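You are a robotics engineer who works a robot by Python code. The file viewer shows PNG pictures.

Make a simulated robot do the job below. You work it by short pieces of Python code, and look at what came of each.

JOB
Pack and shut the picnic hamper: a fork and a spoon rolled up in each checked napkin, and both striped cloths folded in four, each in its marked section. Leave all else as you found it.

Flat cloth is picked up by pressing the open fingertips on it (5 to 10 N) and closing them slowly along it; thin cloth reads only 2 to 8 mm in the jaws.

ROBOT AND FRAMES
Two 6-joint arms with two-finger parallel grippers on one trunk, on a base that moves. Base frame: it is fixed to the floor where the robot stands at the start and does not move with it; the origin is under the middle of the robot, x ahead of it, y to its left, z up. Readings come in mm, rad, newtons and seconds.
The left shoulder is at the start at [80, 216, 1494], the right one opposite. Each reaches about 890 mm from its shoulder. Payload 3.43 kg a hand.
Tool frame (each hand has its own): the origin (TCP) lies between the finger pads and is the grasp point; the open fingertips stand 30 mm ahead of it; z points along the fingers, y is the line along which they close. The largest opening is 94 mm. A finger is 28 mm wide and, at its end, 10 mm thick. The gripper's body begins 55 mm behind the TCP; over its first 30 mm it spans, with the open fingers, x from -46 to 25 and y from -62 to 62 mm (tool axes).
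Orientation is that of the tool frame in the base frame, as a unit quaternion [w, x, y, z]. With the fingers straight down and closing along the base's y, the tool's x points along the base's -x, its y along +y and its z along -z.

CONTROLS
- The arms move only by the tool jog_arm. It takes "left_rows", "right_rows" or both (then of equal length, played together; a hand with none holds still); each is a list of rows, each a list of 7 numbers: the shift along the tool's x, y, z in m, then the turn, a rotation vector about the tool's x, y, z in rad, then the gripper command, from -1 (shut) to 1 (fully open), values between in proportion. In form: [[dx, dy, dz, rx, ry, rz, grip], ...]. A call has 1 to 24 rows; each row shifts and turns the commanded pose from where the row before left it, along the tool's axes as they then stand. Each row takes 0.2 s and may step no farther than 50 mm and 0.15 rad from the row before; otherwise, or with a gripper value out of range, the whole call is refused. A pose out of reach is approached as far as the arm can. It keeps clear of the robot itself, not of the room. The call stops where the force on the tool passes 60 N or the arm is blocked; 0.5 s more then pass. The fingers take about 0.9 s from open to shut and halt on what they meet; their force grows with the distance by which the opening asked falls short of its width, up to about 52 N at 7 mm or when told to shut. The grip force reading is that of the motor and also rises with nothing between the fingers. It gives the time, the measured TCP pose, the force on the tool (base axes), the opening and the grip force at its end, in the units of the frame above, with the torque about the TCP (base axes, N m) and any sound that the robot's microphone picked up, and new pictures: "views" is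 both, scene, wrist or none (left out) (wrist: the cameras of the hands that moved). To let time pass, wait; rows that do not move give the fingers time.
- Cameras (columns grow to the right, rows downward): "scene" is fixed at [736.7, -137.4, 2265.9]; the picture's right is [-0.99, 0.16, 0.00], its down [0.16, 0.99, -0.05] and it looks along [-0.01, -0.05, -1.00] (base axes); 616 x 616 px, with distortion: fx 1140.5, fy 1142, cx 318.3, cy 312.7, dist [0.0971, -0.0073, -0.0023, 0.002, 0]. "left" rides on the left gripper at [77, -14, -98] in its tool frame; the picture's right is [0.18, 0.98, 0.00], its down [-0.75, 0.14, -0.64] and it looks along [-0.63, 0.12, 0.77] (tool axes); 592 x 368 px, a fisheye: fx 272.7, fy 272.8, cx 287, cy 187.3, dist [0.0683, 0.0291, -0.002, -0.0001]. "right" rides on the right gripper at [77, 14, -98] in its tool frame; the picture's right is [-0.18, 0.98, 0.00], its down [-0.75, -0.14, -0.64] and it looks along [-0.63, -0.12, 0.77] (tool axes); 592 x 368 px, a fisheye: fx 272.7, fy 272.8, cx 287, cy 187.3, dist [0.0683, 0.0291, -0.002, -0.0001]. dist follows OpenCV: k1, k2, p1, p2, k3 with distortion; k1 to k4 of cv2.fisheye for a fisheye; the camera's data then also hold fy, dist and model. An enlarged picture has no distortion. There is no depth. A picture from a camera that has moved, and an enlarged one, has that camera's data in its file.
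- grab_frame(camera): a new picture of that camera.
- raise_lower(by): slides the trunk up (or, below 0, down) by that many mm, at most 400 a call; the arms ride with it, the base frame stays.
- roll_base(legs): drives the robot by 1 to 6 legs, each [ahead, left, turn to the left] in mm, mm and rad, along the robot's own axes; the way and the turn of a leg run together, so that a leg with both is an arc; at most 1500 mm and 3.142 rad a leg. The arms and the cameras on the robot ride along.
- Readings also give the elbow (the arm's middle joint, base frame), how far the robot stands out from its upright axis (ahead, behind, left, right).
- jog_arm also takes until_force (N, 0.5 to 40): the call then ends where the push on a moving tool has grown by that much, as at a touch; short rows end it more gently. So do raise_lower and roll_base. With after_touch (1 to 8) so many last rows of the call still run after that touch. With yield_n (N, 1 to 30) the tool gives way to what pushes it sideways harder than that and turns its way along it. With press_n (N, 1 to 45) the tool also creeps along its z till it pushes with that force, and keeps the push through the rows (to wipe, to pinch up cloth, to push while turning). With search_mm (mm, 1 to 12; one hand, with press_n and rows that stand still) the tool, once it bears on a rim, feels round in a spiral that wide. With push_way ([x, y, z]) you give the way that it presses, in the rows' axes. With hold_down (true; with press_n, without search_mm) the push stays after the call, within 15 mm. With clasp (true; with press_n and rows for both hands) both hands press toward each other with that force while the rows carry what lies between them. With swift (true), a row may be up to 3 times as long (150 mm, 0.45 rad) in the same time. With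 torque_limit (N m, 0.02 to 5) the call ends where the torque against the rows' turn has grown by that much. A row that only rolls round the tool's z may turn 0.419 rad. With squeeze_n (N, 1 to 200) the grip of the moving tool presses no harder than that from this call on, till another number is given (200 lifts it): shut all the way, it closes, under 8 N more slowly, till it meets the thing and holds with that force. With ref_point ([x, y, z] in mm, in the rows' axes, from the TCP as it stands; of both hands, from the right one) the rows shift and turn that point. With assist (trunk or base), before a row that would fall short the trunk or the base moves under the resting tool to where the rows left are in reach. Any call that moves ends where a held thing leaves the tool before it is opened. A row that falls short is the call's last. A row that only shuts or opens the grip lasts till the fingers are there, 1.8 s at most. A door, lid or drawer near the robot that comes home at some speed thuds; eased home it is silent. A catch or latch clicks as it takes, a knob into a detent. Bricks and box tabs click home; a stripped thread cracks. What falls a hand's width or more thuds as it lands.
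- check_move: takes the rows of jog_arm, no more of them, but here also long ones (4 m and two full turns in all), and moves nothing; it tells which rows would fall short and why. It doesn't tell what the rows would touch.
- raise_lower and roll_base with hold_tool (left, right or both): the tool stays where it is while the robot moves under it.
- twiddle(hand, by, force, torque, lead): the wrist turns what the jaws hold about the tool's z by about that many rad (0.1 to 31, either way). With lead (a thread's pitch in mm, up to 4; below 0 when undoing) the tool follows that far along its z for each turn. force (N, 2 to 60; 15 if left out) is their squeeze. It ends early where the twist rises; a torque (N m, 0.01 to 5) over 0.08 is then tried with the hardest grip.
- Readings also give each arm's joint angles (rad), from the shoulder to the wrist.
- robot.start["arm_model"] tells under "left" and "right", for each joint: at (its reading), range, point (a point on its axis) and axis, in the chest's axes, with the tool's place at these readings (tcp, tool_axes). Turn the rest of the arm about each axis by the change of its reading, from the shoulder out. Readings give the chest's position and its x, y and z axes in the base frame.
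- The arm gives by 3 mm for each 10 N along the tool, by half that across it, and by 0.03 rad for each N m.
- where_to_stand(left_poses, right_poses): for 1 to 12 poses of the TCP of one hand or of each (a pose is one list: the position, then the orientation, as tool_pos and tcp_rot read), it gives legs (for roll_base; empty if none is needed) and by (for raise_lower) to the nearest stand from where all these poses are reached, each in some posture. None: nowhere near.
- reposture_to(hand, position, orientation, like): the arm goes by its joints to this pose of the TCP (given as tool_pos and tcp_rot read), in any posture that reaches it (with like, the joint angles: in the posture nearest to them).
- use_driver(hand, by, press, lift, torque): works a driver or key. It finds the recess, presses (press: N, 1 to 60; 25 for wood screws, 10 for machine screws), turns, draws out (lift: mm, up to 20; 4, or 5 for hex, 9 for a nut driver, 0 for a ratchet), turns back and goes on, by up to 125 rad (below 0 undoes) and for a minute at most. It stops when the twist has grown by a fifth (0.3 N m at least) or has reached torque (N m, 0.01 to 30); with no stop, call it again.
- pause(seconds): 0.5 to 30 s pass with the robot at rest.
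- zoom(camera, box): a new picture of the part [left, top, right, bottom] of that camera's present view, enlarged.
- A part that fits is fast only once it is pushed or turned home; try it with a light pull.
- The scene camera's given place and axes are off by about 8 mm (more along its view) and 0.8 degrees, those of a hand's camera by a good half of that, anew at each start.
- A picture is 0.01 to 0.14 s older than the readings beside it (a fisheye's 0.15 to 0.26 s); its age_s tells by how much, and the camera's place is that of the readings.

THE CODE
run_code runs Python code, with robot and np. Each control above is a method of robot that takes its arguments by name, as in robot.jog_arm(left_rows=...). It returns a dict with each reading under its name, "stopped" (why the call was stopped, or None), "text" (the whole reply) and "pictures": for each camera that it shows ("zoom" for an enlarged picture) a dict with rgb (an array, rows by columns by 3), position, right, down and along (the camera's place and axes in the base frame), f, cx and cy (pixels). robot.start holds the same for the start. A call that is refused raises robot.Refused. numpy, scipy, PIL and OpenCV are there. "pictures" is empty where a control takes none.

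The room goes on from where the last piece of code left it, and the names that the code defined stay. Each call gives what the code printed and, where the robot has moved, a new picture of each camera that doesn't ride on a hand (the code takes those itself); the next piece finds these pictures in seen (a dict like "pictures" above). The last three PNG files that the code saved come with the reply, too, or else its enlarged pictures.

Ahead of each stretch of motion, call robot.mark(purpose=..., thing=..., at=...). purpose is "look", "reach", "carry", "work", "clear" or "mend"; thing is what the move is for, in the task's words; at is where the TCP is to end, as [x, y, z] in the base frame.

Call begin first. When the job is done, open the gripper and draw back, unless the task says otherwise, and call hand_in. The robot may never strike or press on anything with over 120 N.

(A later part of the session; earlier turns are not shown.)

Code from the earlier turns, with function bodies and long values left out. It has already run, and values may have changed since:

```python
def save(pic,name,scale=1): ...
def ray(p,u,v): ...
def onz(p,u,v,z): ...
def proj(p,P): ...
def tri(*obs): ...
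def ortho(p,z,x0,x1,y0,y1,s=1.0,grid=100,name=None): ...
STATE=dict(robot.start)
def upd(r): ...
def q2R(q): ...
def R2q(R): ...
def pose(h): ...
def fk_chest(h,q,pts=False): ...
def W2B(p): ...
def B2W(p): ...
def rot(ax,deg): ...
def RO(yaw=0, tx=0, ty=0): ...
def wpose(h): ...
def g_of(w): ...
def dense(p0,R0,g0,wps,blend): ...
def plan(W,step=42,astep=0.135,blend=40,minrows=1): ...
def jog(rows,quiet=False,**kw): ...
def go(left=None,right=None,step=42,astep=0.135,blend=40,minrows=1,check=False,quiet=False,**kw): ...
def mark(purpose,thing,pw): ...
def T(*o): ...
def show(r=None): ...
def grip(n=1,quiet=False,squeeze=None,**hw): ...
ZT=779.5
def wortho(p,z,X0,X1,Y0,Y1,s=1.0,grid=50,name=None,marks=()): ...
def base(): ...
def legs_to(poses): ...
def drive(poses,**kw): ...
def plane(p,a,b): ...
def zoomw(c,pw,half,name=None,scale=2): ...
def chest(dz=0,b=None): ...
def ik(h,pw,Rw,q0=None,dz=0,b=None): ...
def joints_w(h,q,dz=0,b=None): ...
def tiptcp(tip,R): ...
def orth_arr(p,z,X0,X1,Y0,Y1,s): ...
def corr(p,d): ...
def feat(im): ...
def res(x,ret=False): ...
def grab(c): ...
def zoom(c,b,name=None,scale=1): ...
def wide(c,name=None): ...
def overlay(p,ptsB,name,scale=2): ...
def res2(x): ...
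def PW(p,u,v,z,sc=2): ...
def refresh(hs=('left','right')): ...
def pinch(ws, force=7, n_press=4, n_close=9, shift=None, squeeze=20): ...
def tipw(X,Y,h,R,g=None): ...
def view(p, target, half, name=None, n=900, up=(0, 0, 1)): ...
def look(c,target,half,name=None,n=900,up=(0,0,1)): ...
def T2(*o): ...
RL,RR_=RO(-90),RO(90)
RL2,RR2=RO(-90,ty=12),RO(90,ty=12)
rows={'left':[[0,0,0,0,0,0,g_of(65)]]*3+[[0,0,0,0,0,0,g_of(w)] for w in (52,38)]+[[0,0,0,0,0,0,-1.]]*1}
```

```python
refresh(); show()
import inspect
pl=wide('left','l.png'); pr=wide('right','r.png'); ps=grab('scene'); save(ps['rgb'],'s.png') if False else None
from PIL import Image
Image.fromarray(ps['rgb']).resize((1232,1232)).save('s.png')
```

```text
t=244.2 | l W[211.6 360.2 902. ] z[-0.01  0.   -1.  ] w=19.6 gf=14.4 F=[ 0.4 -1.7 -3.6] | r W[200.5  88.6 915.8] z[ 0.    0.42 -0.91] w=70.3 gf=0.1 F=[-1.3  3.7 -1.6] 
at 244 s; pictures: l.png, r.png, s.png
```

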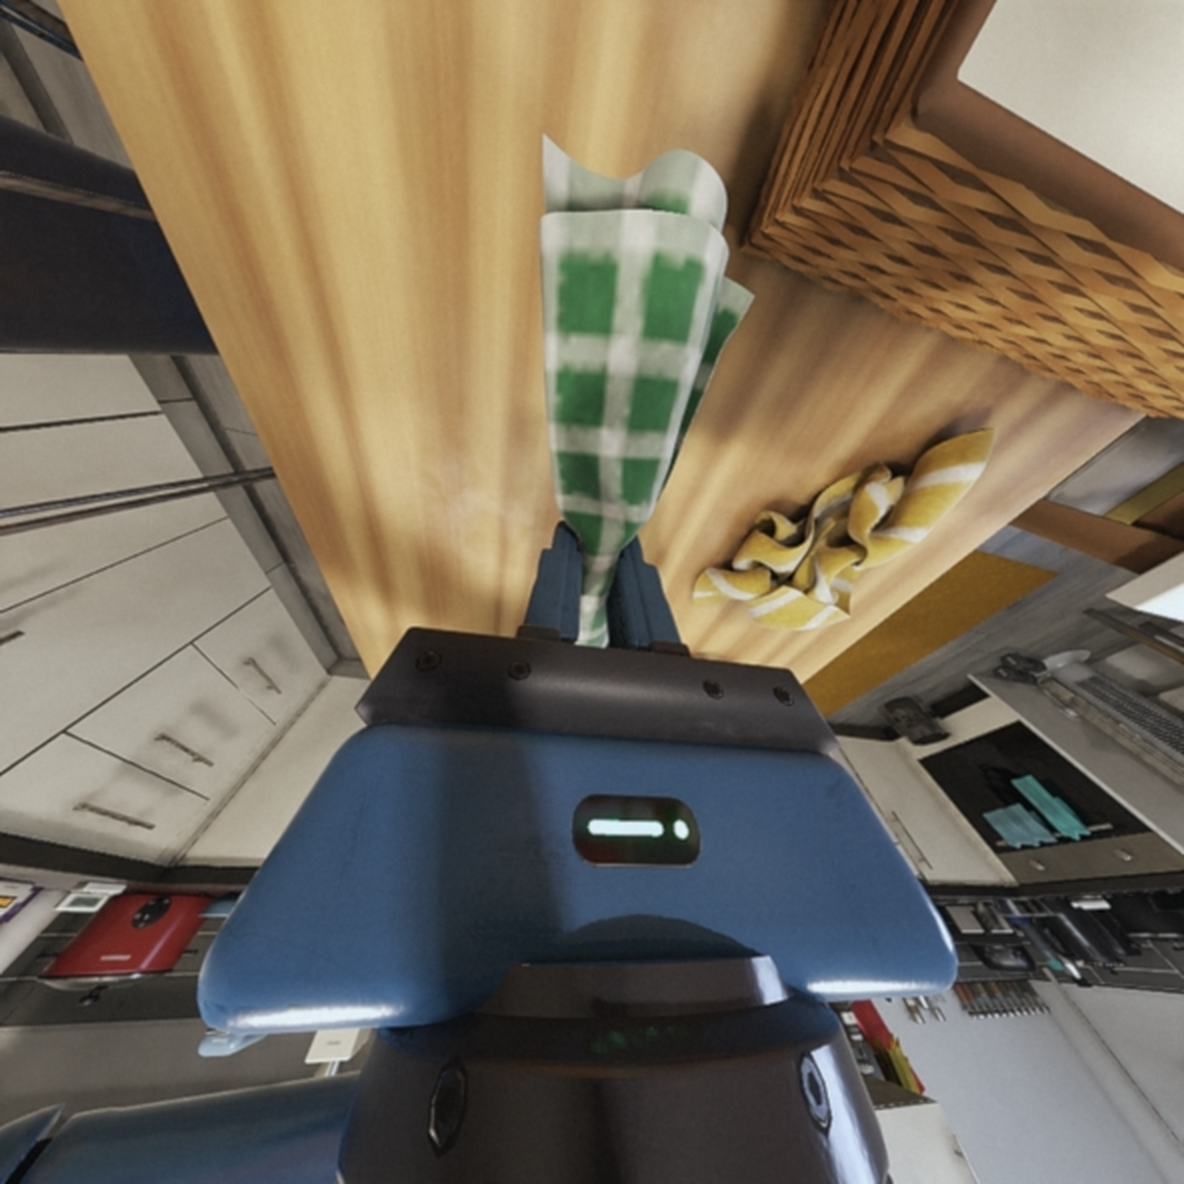

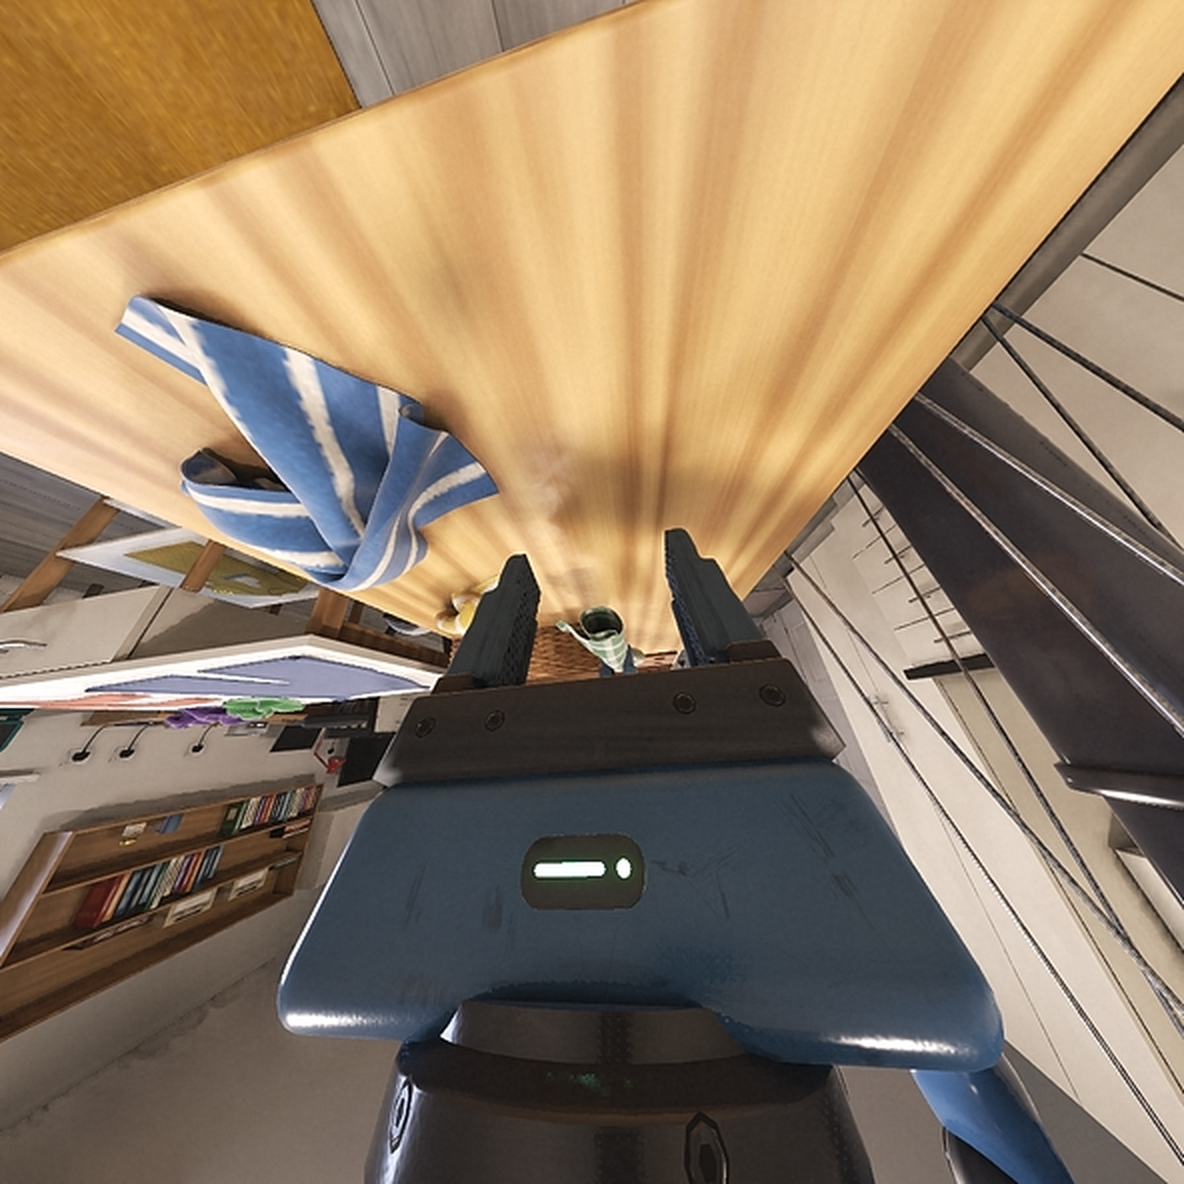

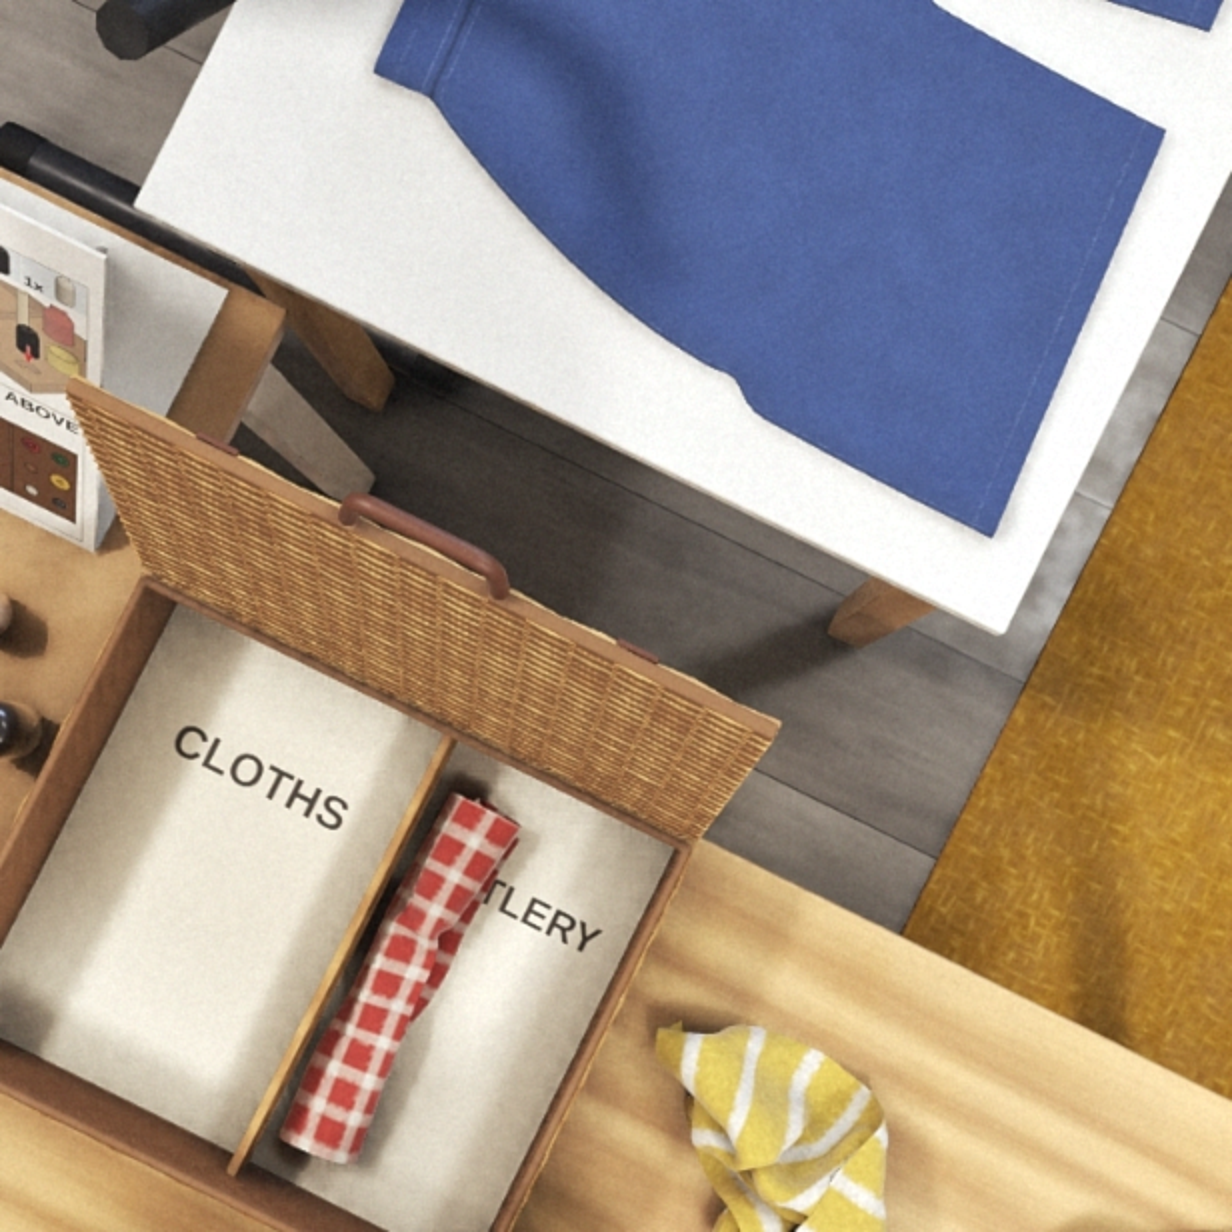

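```python
p=look('right',np.array([212,240,880.]),70,'a.png')
print(STATE.keys() if hasattr(STATE,'keys') else STATE)
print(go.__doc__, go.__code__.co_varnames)
```

```text
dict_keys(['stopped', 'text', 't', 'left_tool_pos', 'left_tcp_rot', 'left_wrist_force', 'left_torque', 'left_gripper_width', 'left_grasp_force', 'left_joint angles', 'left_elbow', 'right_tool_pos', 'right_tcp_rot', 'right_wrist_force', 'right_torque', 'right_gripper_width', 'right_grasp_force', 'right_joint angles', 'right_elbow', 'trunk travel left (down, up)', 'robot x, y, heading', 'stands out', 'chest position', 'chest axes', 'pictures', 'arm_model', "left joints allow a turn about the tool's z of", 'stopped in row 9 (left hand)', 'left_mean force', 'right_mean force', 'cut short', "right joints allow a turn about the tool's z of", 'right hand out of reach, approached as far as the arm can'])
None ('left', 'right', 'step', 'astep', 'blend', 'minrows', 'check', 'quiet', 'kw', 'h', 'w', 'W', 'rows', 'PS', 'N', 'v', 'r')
at 244 s; pictures: a.png
```

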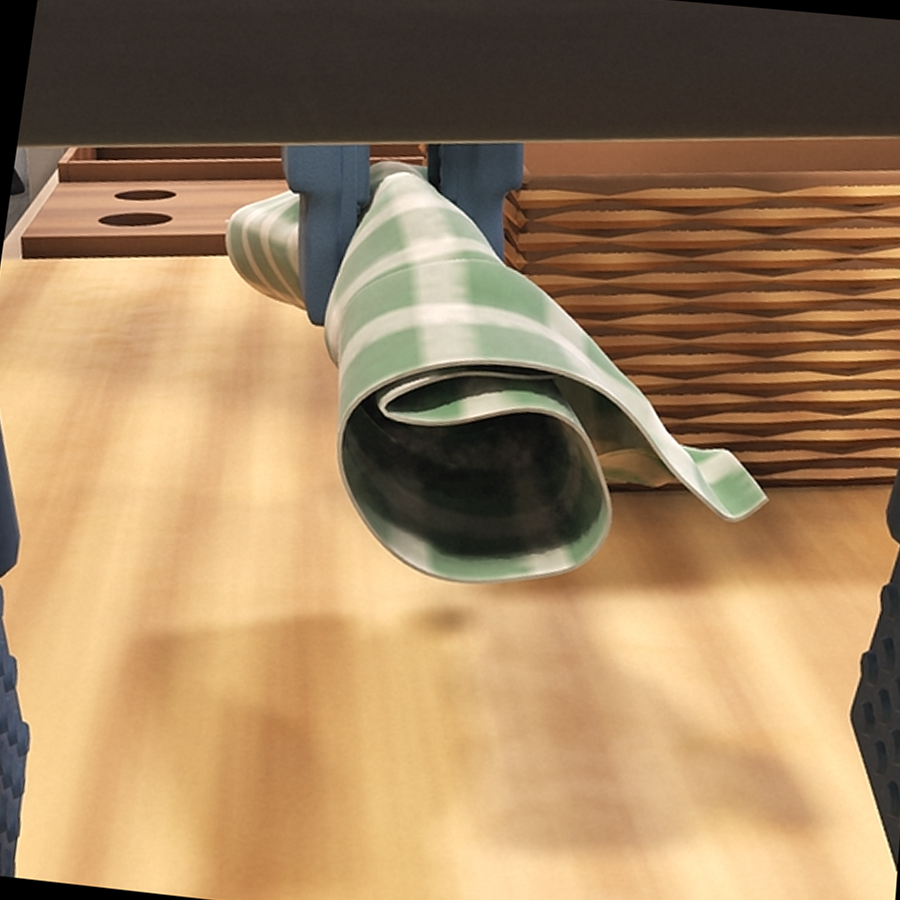

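```python
wp=[tipw(214,366,135,RO(-84)),tipw(275,450,172,RO(-52,tx=-10)),tipw(412,524,170,RO(2,tx=-40))]
for w in wp: print(ik('left',w[0],w[1])[1])
for w in [tipw(413,522,50,RO(2,tx=-42)),tipw(413,566,20,RO(2,tx=-29))]: print(ik('left',w[0],w[1],dz=-112)[1], ik('left',w[0],w[1],dz=-130)[1])
go(left=wp,check=True)
```

```text
2.962964118435201e-13
3.8391744600047656e-13
9.841581319021098e-14
3.6396585106773764e-13 2.398731668582767e-13
4.227522808404175e-13 3.91644485677509e-13
14 every row is in reach
at 244 s; pictures: scene
```

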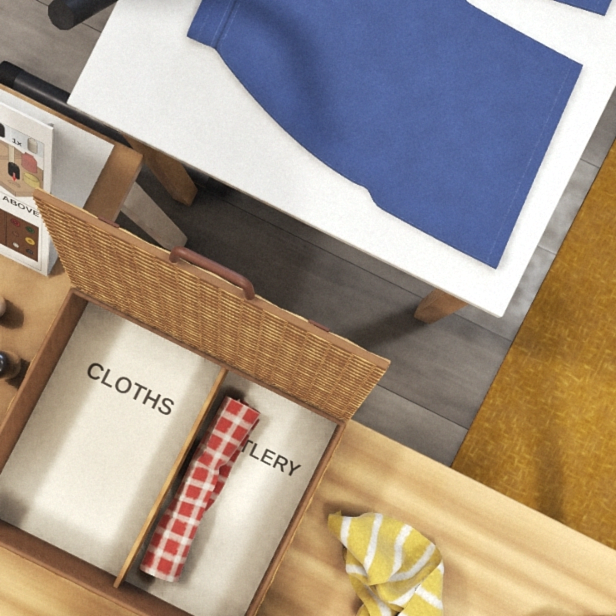

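```python
mark('carry','green checked napkin roll with fork and spoon',np.array([413,566+15,826.]))
go(left=wp); show()
pl=wide('left','l.png'); ps=grab('scene')
wortho(ps,ZT+165,230,620,420,720,2.5,50,'s.png')
p=look('right',np.array([412,524,945.]),190,'a.png')
```

```text
t=247.8 | l W[412.9 543.9 973.5] z[ 0.   -0.64 -0.77] w=19.2 gf=15.3 F=[-1.2  0.5 -2.3] | r W[200.3  90.2 915.4] z[-0.    0.42 -0.91] w=70.3 gf=0.0 F=[-0.6  4.5 -1.7] 
t=247.8 | l W[412.9 543.9 973.5] z[ 0.   -0.64 -0.77] w=19.2 gf=15.3 F=[-1.2  0.5 -2.3] | r W[200.3  90.2 915.4] z[-0.    0.42 -0.91] w=70.3 gf=0.0 F=[-0.6  4.5 -1.7]
at 248 s; pictures: scene, l.png, s.png, a.png
```

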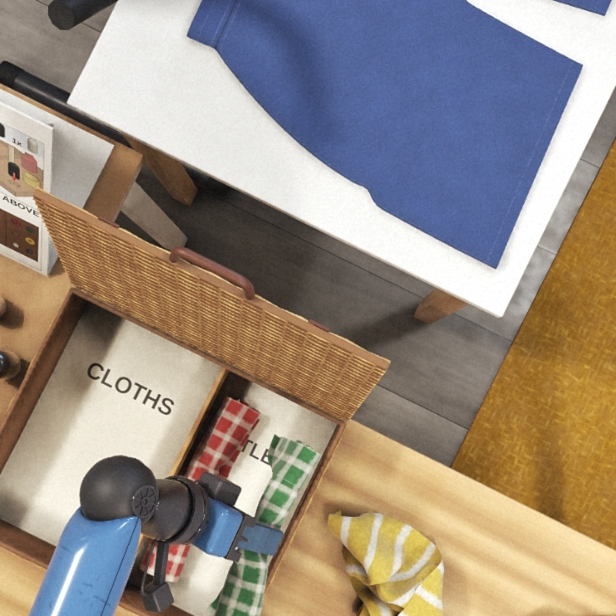

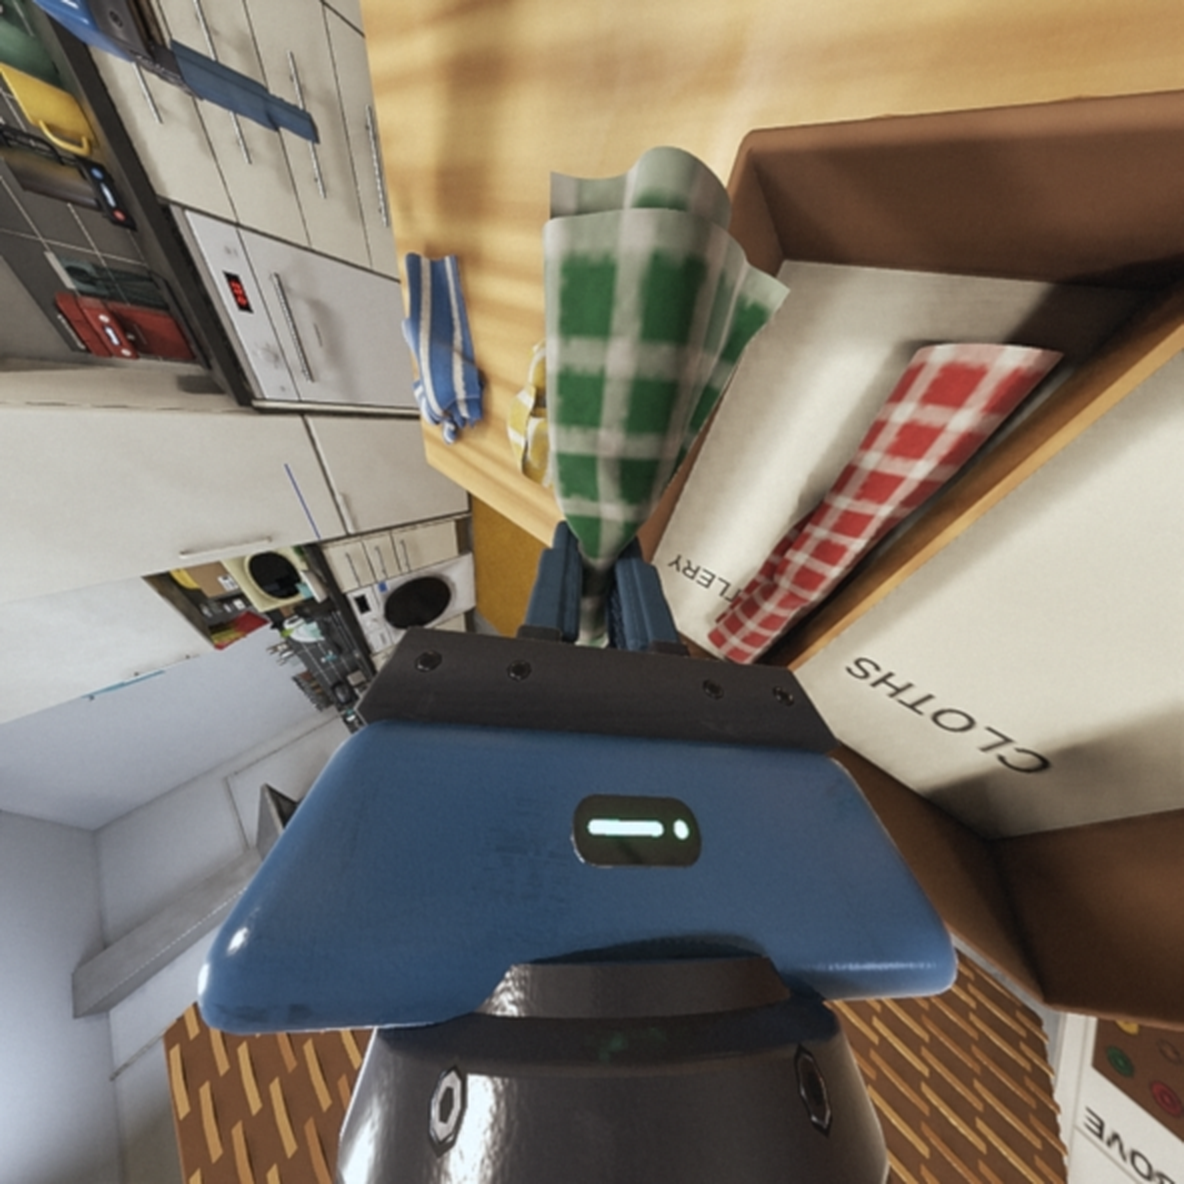

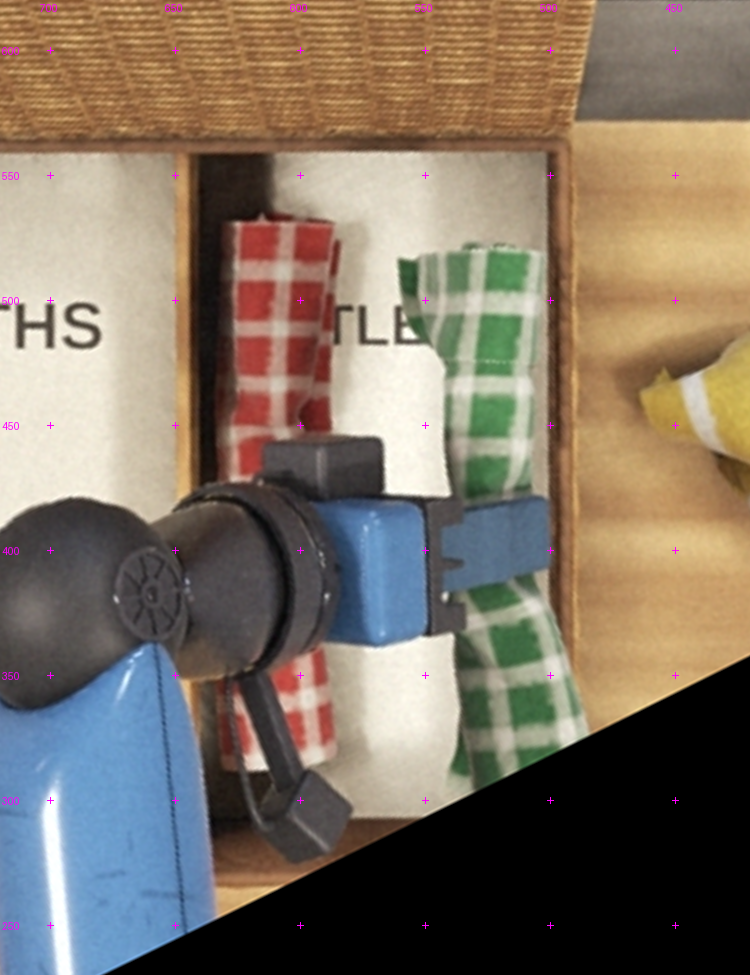

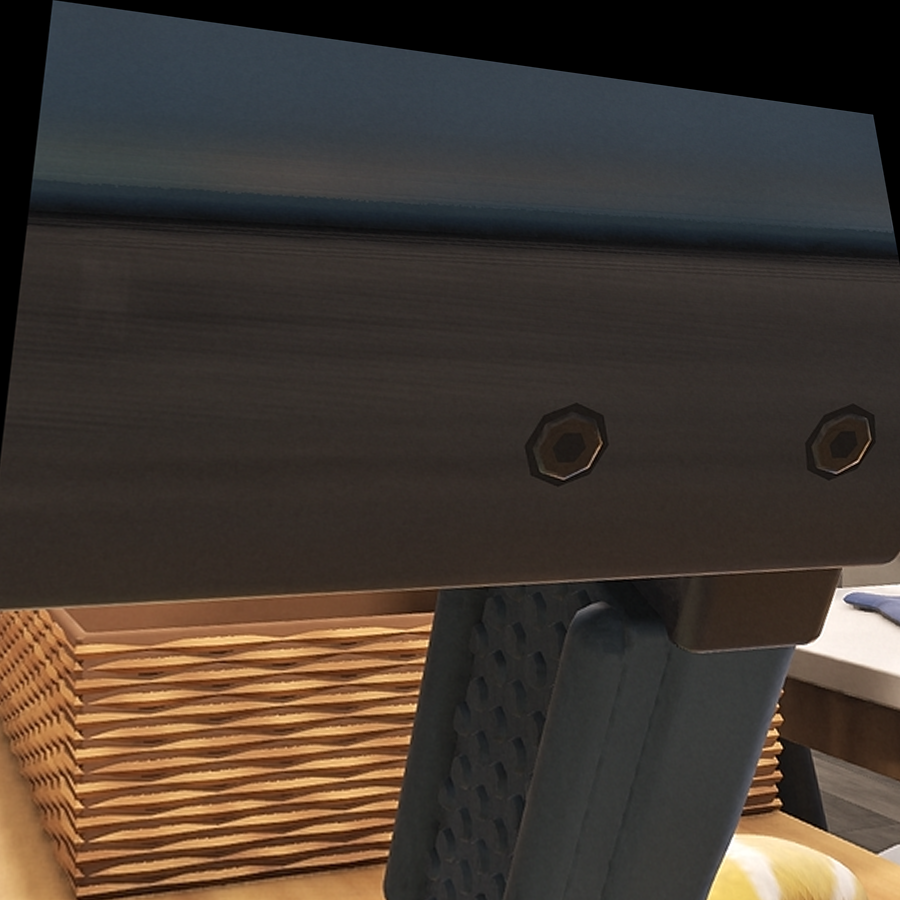

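```python
p,R=wpose('left')
print(ik('left',p,R,dz=-112)[1])
upd(robot.raise_lower(by=-112,hold_tool='both')); show()
wp=[tipw(416,536,135,RO(-2,tx=-41)),tipw(416,534,75,RO(-2,tx=-42)),tipw(416,529,42,RO(-2,tx=-42))]
go(left=wp,check=True)
```

```text
1.4060513527679907e-13
t=249.6 | l W[413.5 543.7 973.7] z[ 0.   -0.64 -0.77] w=19.2 gf=15.5 F=[-0.2 -0.1 -0.7] | r W[200.8  90.1 916.3] z[ 0.    0.42 -0.91] w=70.3 gf=0.1 F=[-1.1  3.5 -1.2] 
4 left hand would fall short: row 3, 4 (row 3: the arm is stretched; short by 10.0 mm and 0.0 rad; the last pose is in reach with the trunk moved by -150.0 mm; with assist the robot looks for a place from which the rows are in reach)
at 250 s; pictures: scene
```

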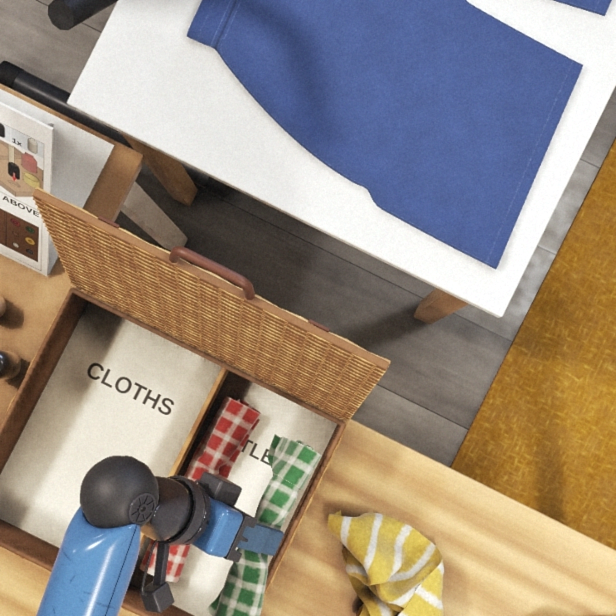

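```python
print(STATE['chest position'], STATE['trunk travel left (down, up)'], STATE['left_joint angles'])
for dz in (50,65,80,95):
    wp=[tipw(416,530,45+dz,RO(-2,tx=-42)),tipw(416,548,30+dz,RO(-2,tx=-38)),tipw(416,568,19+dz,RO(-2,tx=-29))]
    print(dz,end=' '); go(left=wp,check=True)
```

```text
[1100.3, 634.7, 1410.7] [-742.0, 98.0] [0.162, 0.649, 0.0, 0.997, 0.696, -1.702, -0.009]
50 4 every row is in reach
65 4 every row is in reach
80 3 every row is in reach
95 3 every row is in reach
at 250 s; pictures: scene
```

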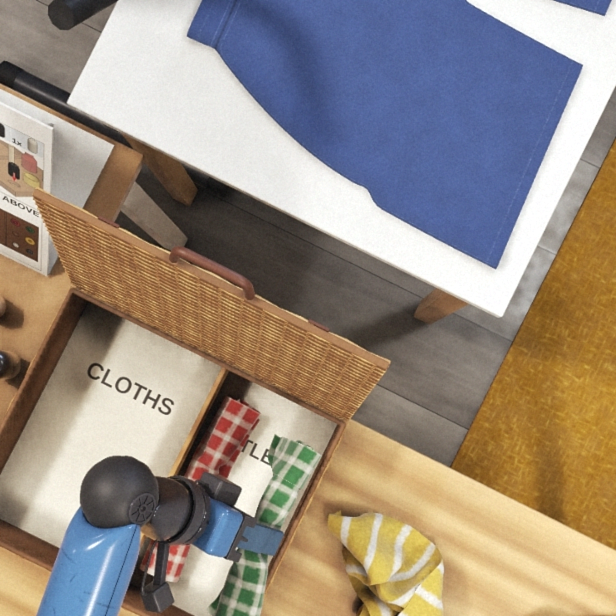

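```python
go(left=[tipw(416,536,128,RO(-2,tx=-41))],quiet=True)
upd(robot.raise_lower(by=-66,hold_tool='right')); show()
pl=wide('left','l.png'); ps=zoom('scene',[130,380,370,616],'z.png',1) 
wortho(ps,ZT+55,230,620,440,720,2.5,50,'s.png')
```

```text
t=251.5 | l W[416.  555.7 919.7] z[-0.   -0.66 -0.75] w=19.2 gf=15.5 F=[ 0.7 -1.5 -1. ] | r W[201.1  90.1 916. ] z[ 0.    0.42 -0.91] w=70.3 gf=0.1 F=[-1.1  3.5 -1. ]
at 252 s; pictures: scene, l.png, z.png, s.png
```

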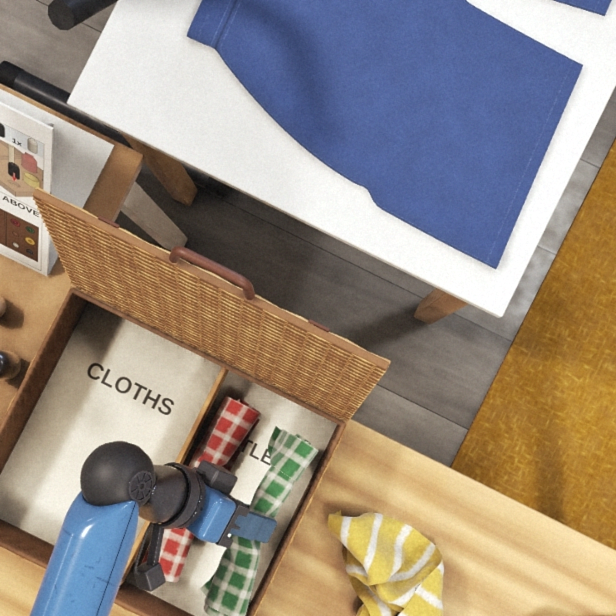

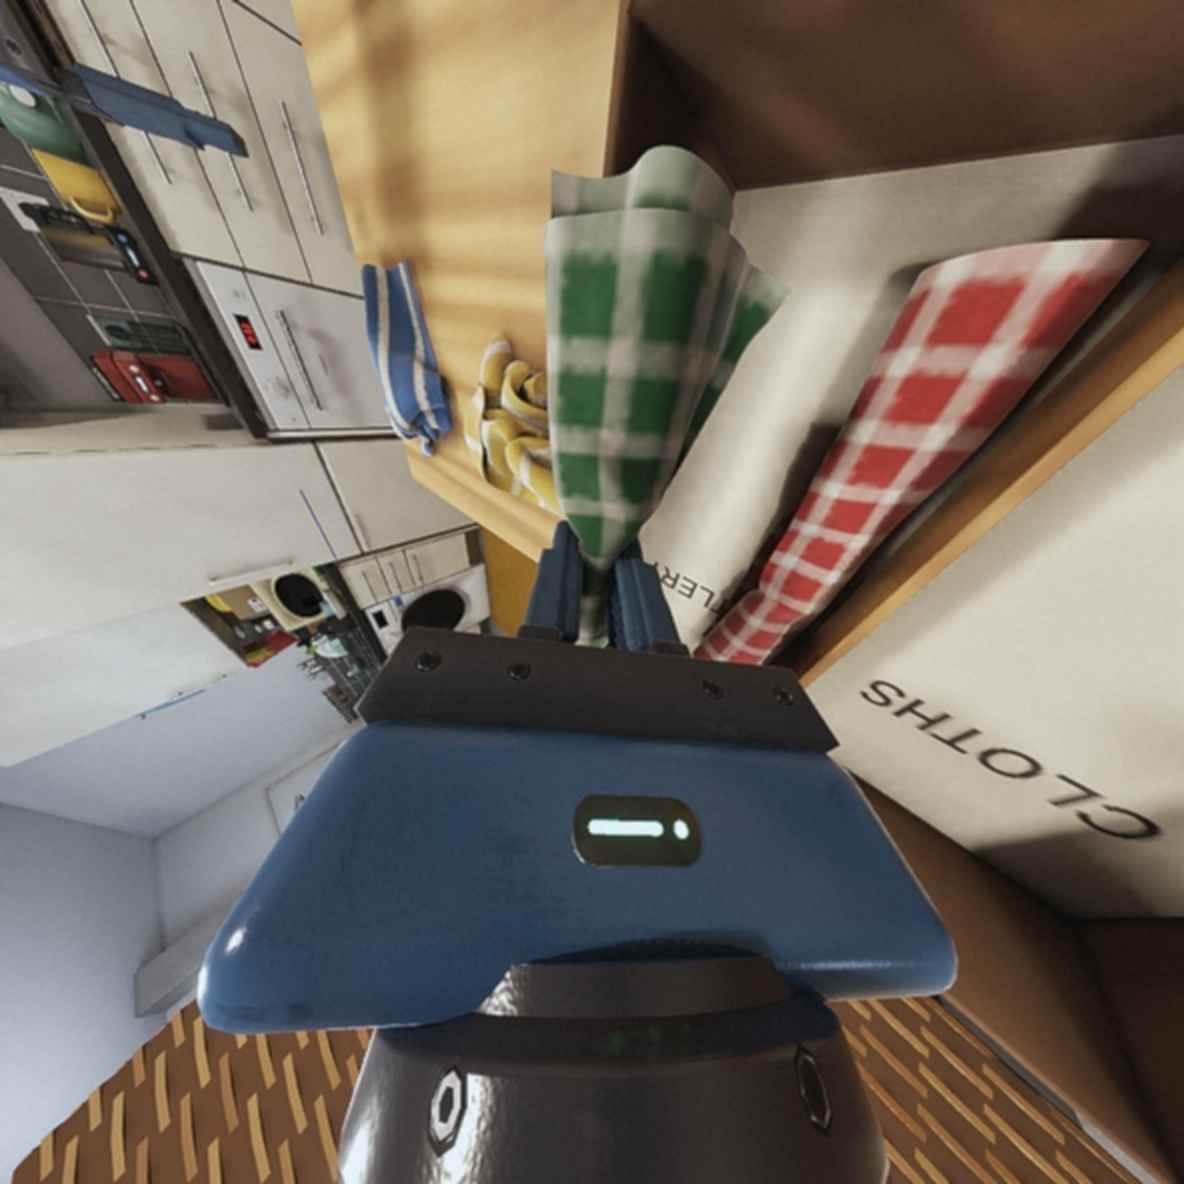

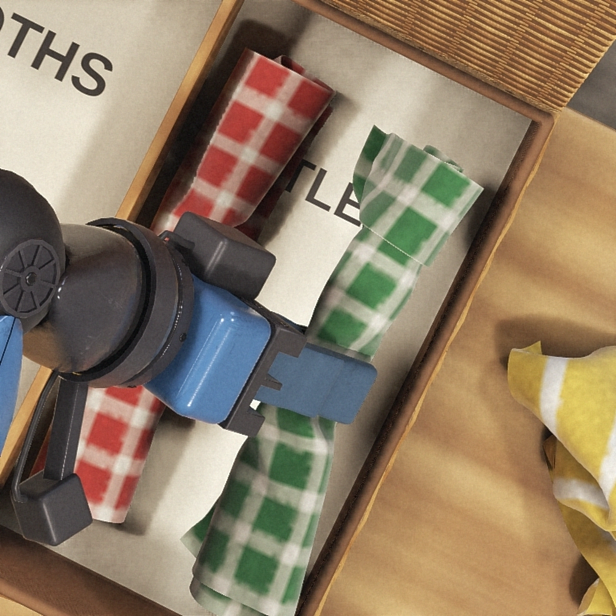

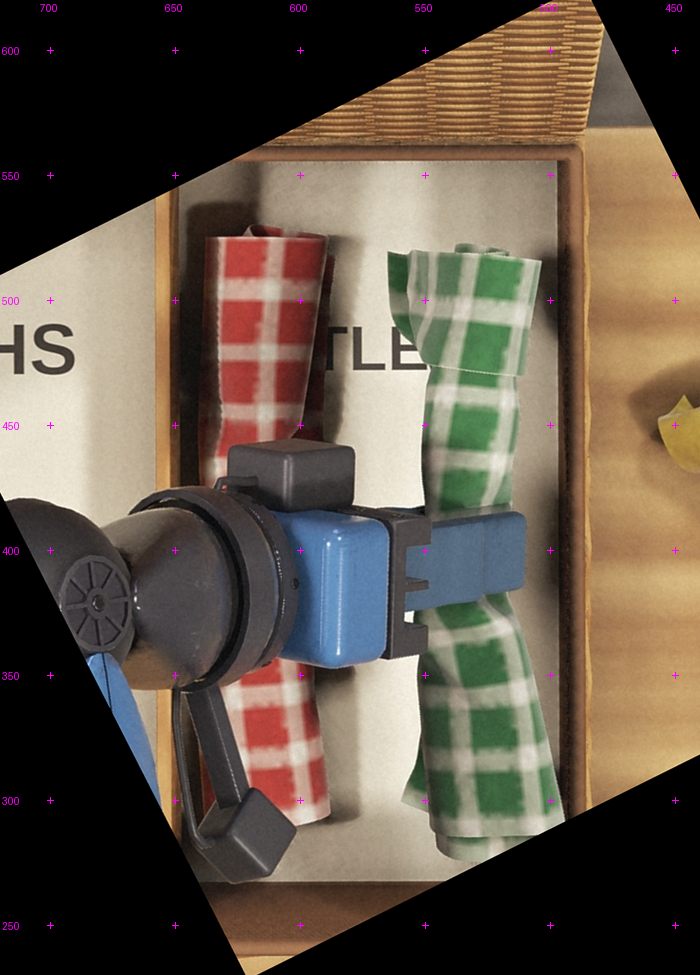

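```python
print(STATE['text'][:600])
print(STATE['chest position'])
upd(robot.raise_lower(by=-58)); show()
wp=[tipw(417,533,42,RO(-2,tx=-42)),tipw(417,550,29,RO(-2,tx=-38)),tipw(417,569,19,RO(-2,tx=-29))]
go(left=wp,check=True,step=14,blend=8)
pl=wide('left','l.png'); ps=zoom('scene',[130,380,370,616],'z.png',1) 
wortho(ps,ZT+45,230,620,440,720,2.5,50,'s.png')
```

```text
t: 0.0
left_tool_pos: [643.6, 113.3, 1146.4]
left_tcp_rot: [0.001, 0.001, 1.0, -0.001]
left_wrist_force: [0.0, 0.0, 0.0]
left_torque: [0.0, 0.0, 0.0]
left_gripper_width: 94.1
left_grasp_force: 0.1
left_joint angles: [-0.18, 0.726, 0.0, 1.278, 0.002, -2.0, 0.178]
left_elbow: [344.0, 168.0, 1247.0]
right_tool_pos: [355.2, -292.9, 1000.9]
right_tcp_rot: [0.0, 0.001, 1.0, 0.0]
right_wrist_force: [0.0, 0.0, 0.0]
right_torque: [0.0, 0.0, 0.0]
right_gripper_width: 94.1
right_grasp_force: 0.1
right_joint angles: [0.272, -0.173, 0.0, 2.082, -0.002, -1.909, -0.272]
right_elbow: [55.0, -209.0, 1131.0]
tr
[1100.2, 634.5, 1400.3]
t=252.8 | l W[415.6 555.3 862.3] z[-0.01 -0.66 -0.75] w=19.2 gf=14.9 F=[ 0.5 -1.5 -1.9] | r W[200.7  90.  858.3] z[ 0.    0.42 -0.91] w=70.3 gf=0.2 F=[0.  3.1 0.2] 
4 every row is in reach
at 253 s; pictures: scene, l.png, z.png, s.png
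```

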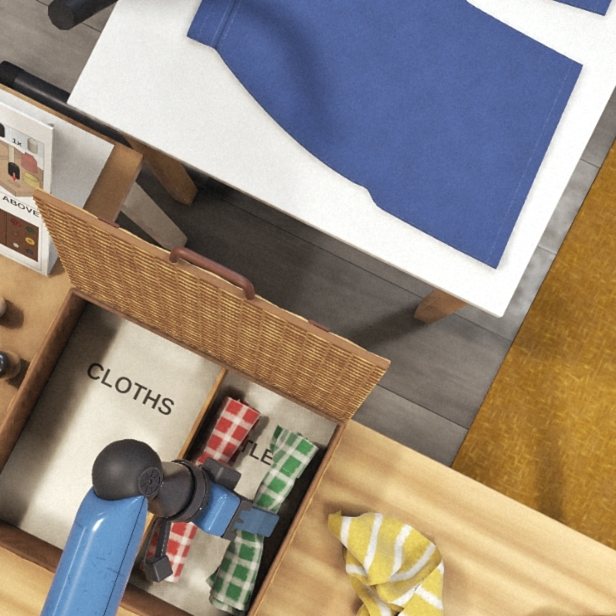

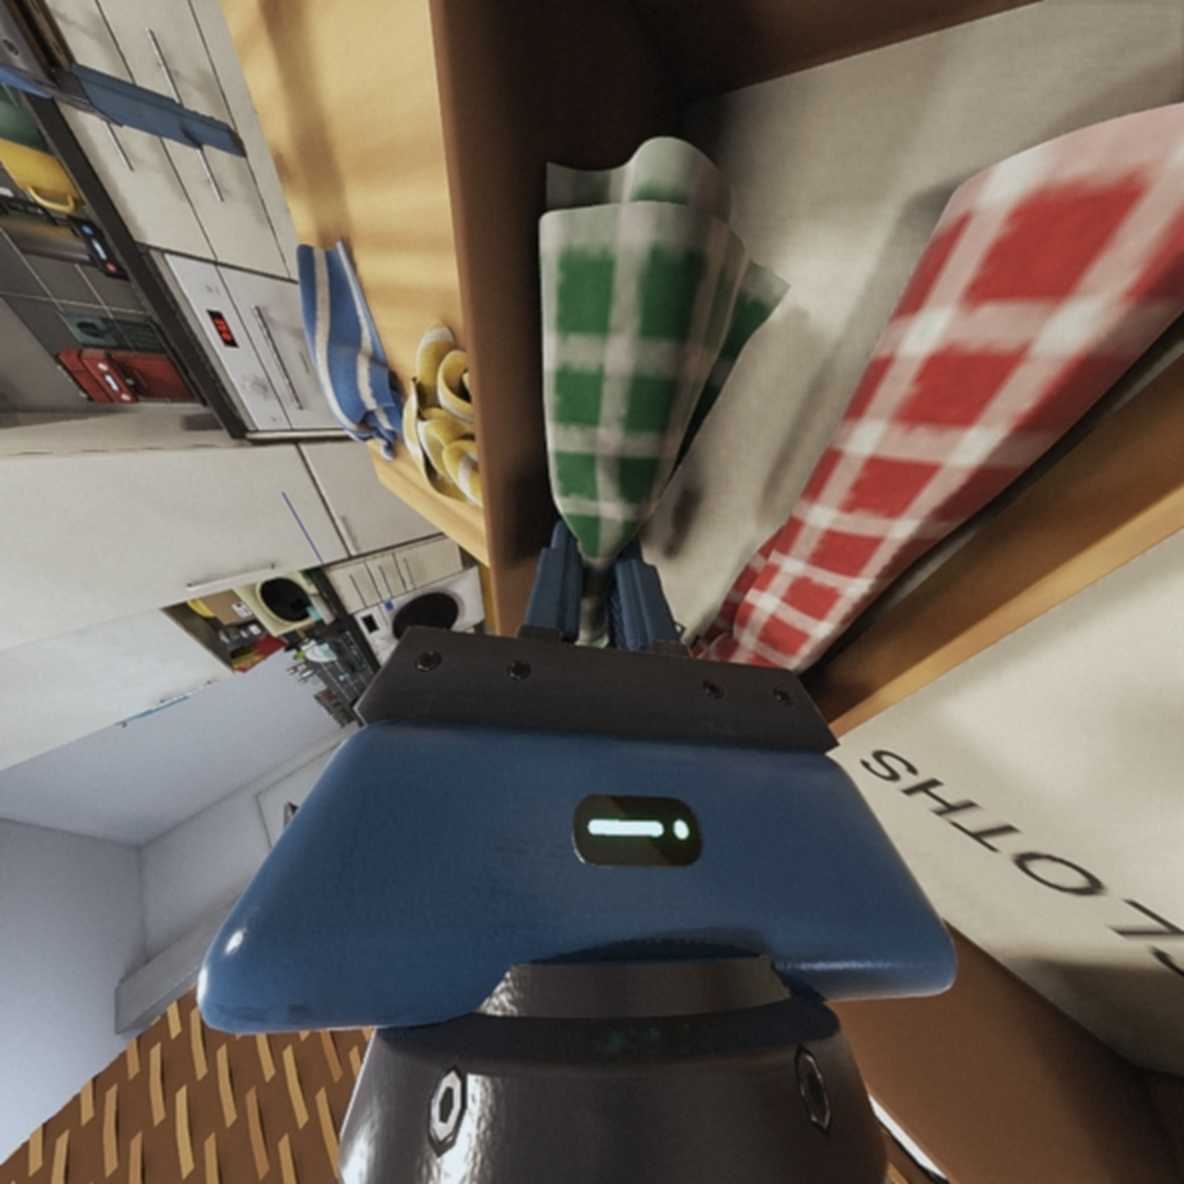

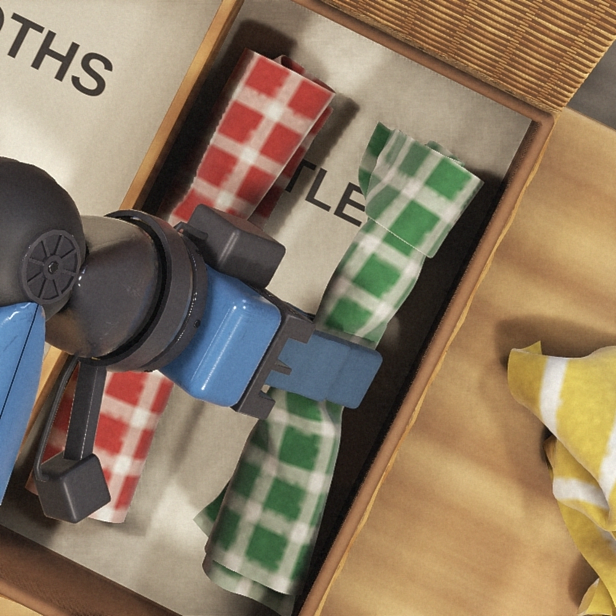

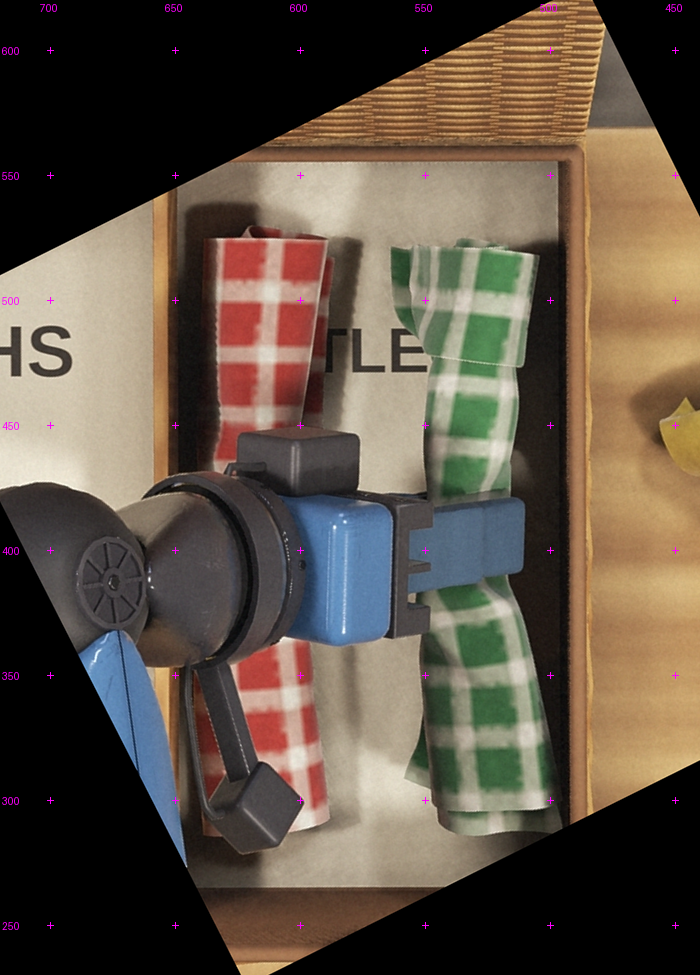

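```python
wp=[tipw(417,533,42,RO(-2,tx=-42)),tipw(417,550,29,RO(-2,tx=-38)),tipw(417,569,19,RO(-2,tx=-29))]
go(left=wp,step=12,blend=8)
pl=wide('left','l.png'); ps=zoom('scene',[130,380,370,616],'z.png',1) 
wortho(ps,ZT+30,230,620,440,720,2.5,50,'s.png')
```

```text
t=254.1 | l W[417.2 583.8 825.2] z[-0.   -0.48 -0.88] w=19.2 gf=15.6 F=[-0.  -2.2 -1.7] | r W[200.8  89.8 857.7] z[-0.    0.42 -0.91] w=70.3 gf=0.2 F=[0.  3.1 0.2]
at 254 s; pictures: scene, l.png, z.png, s.png
```

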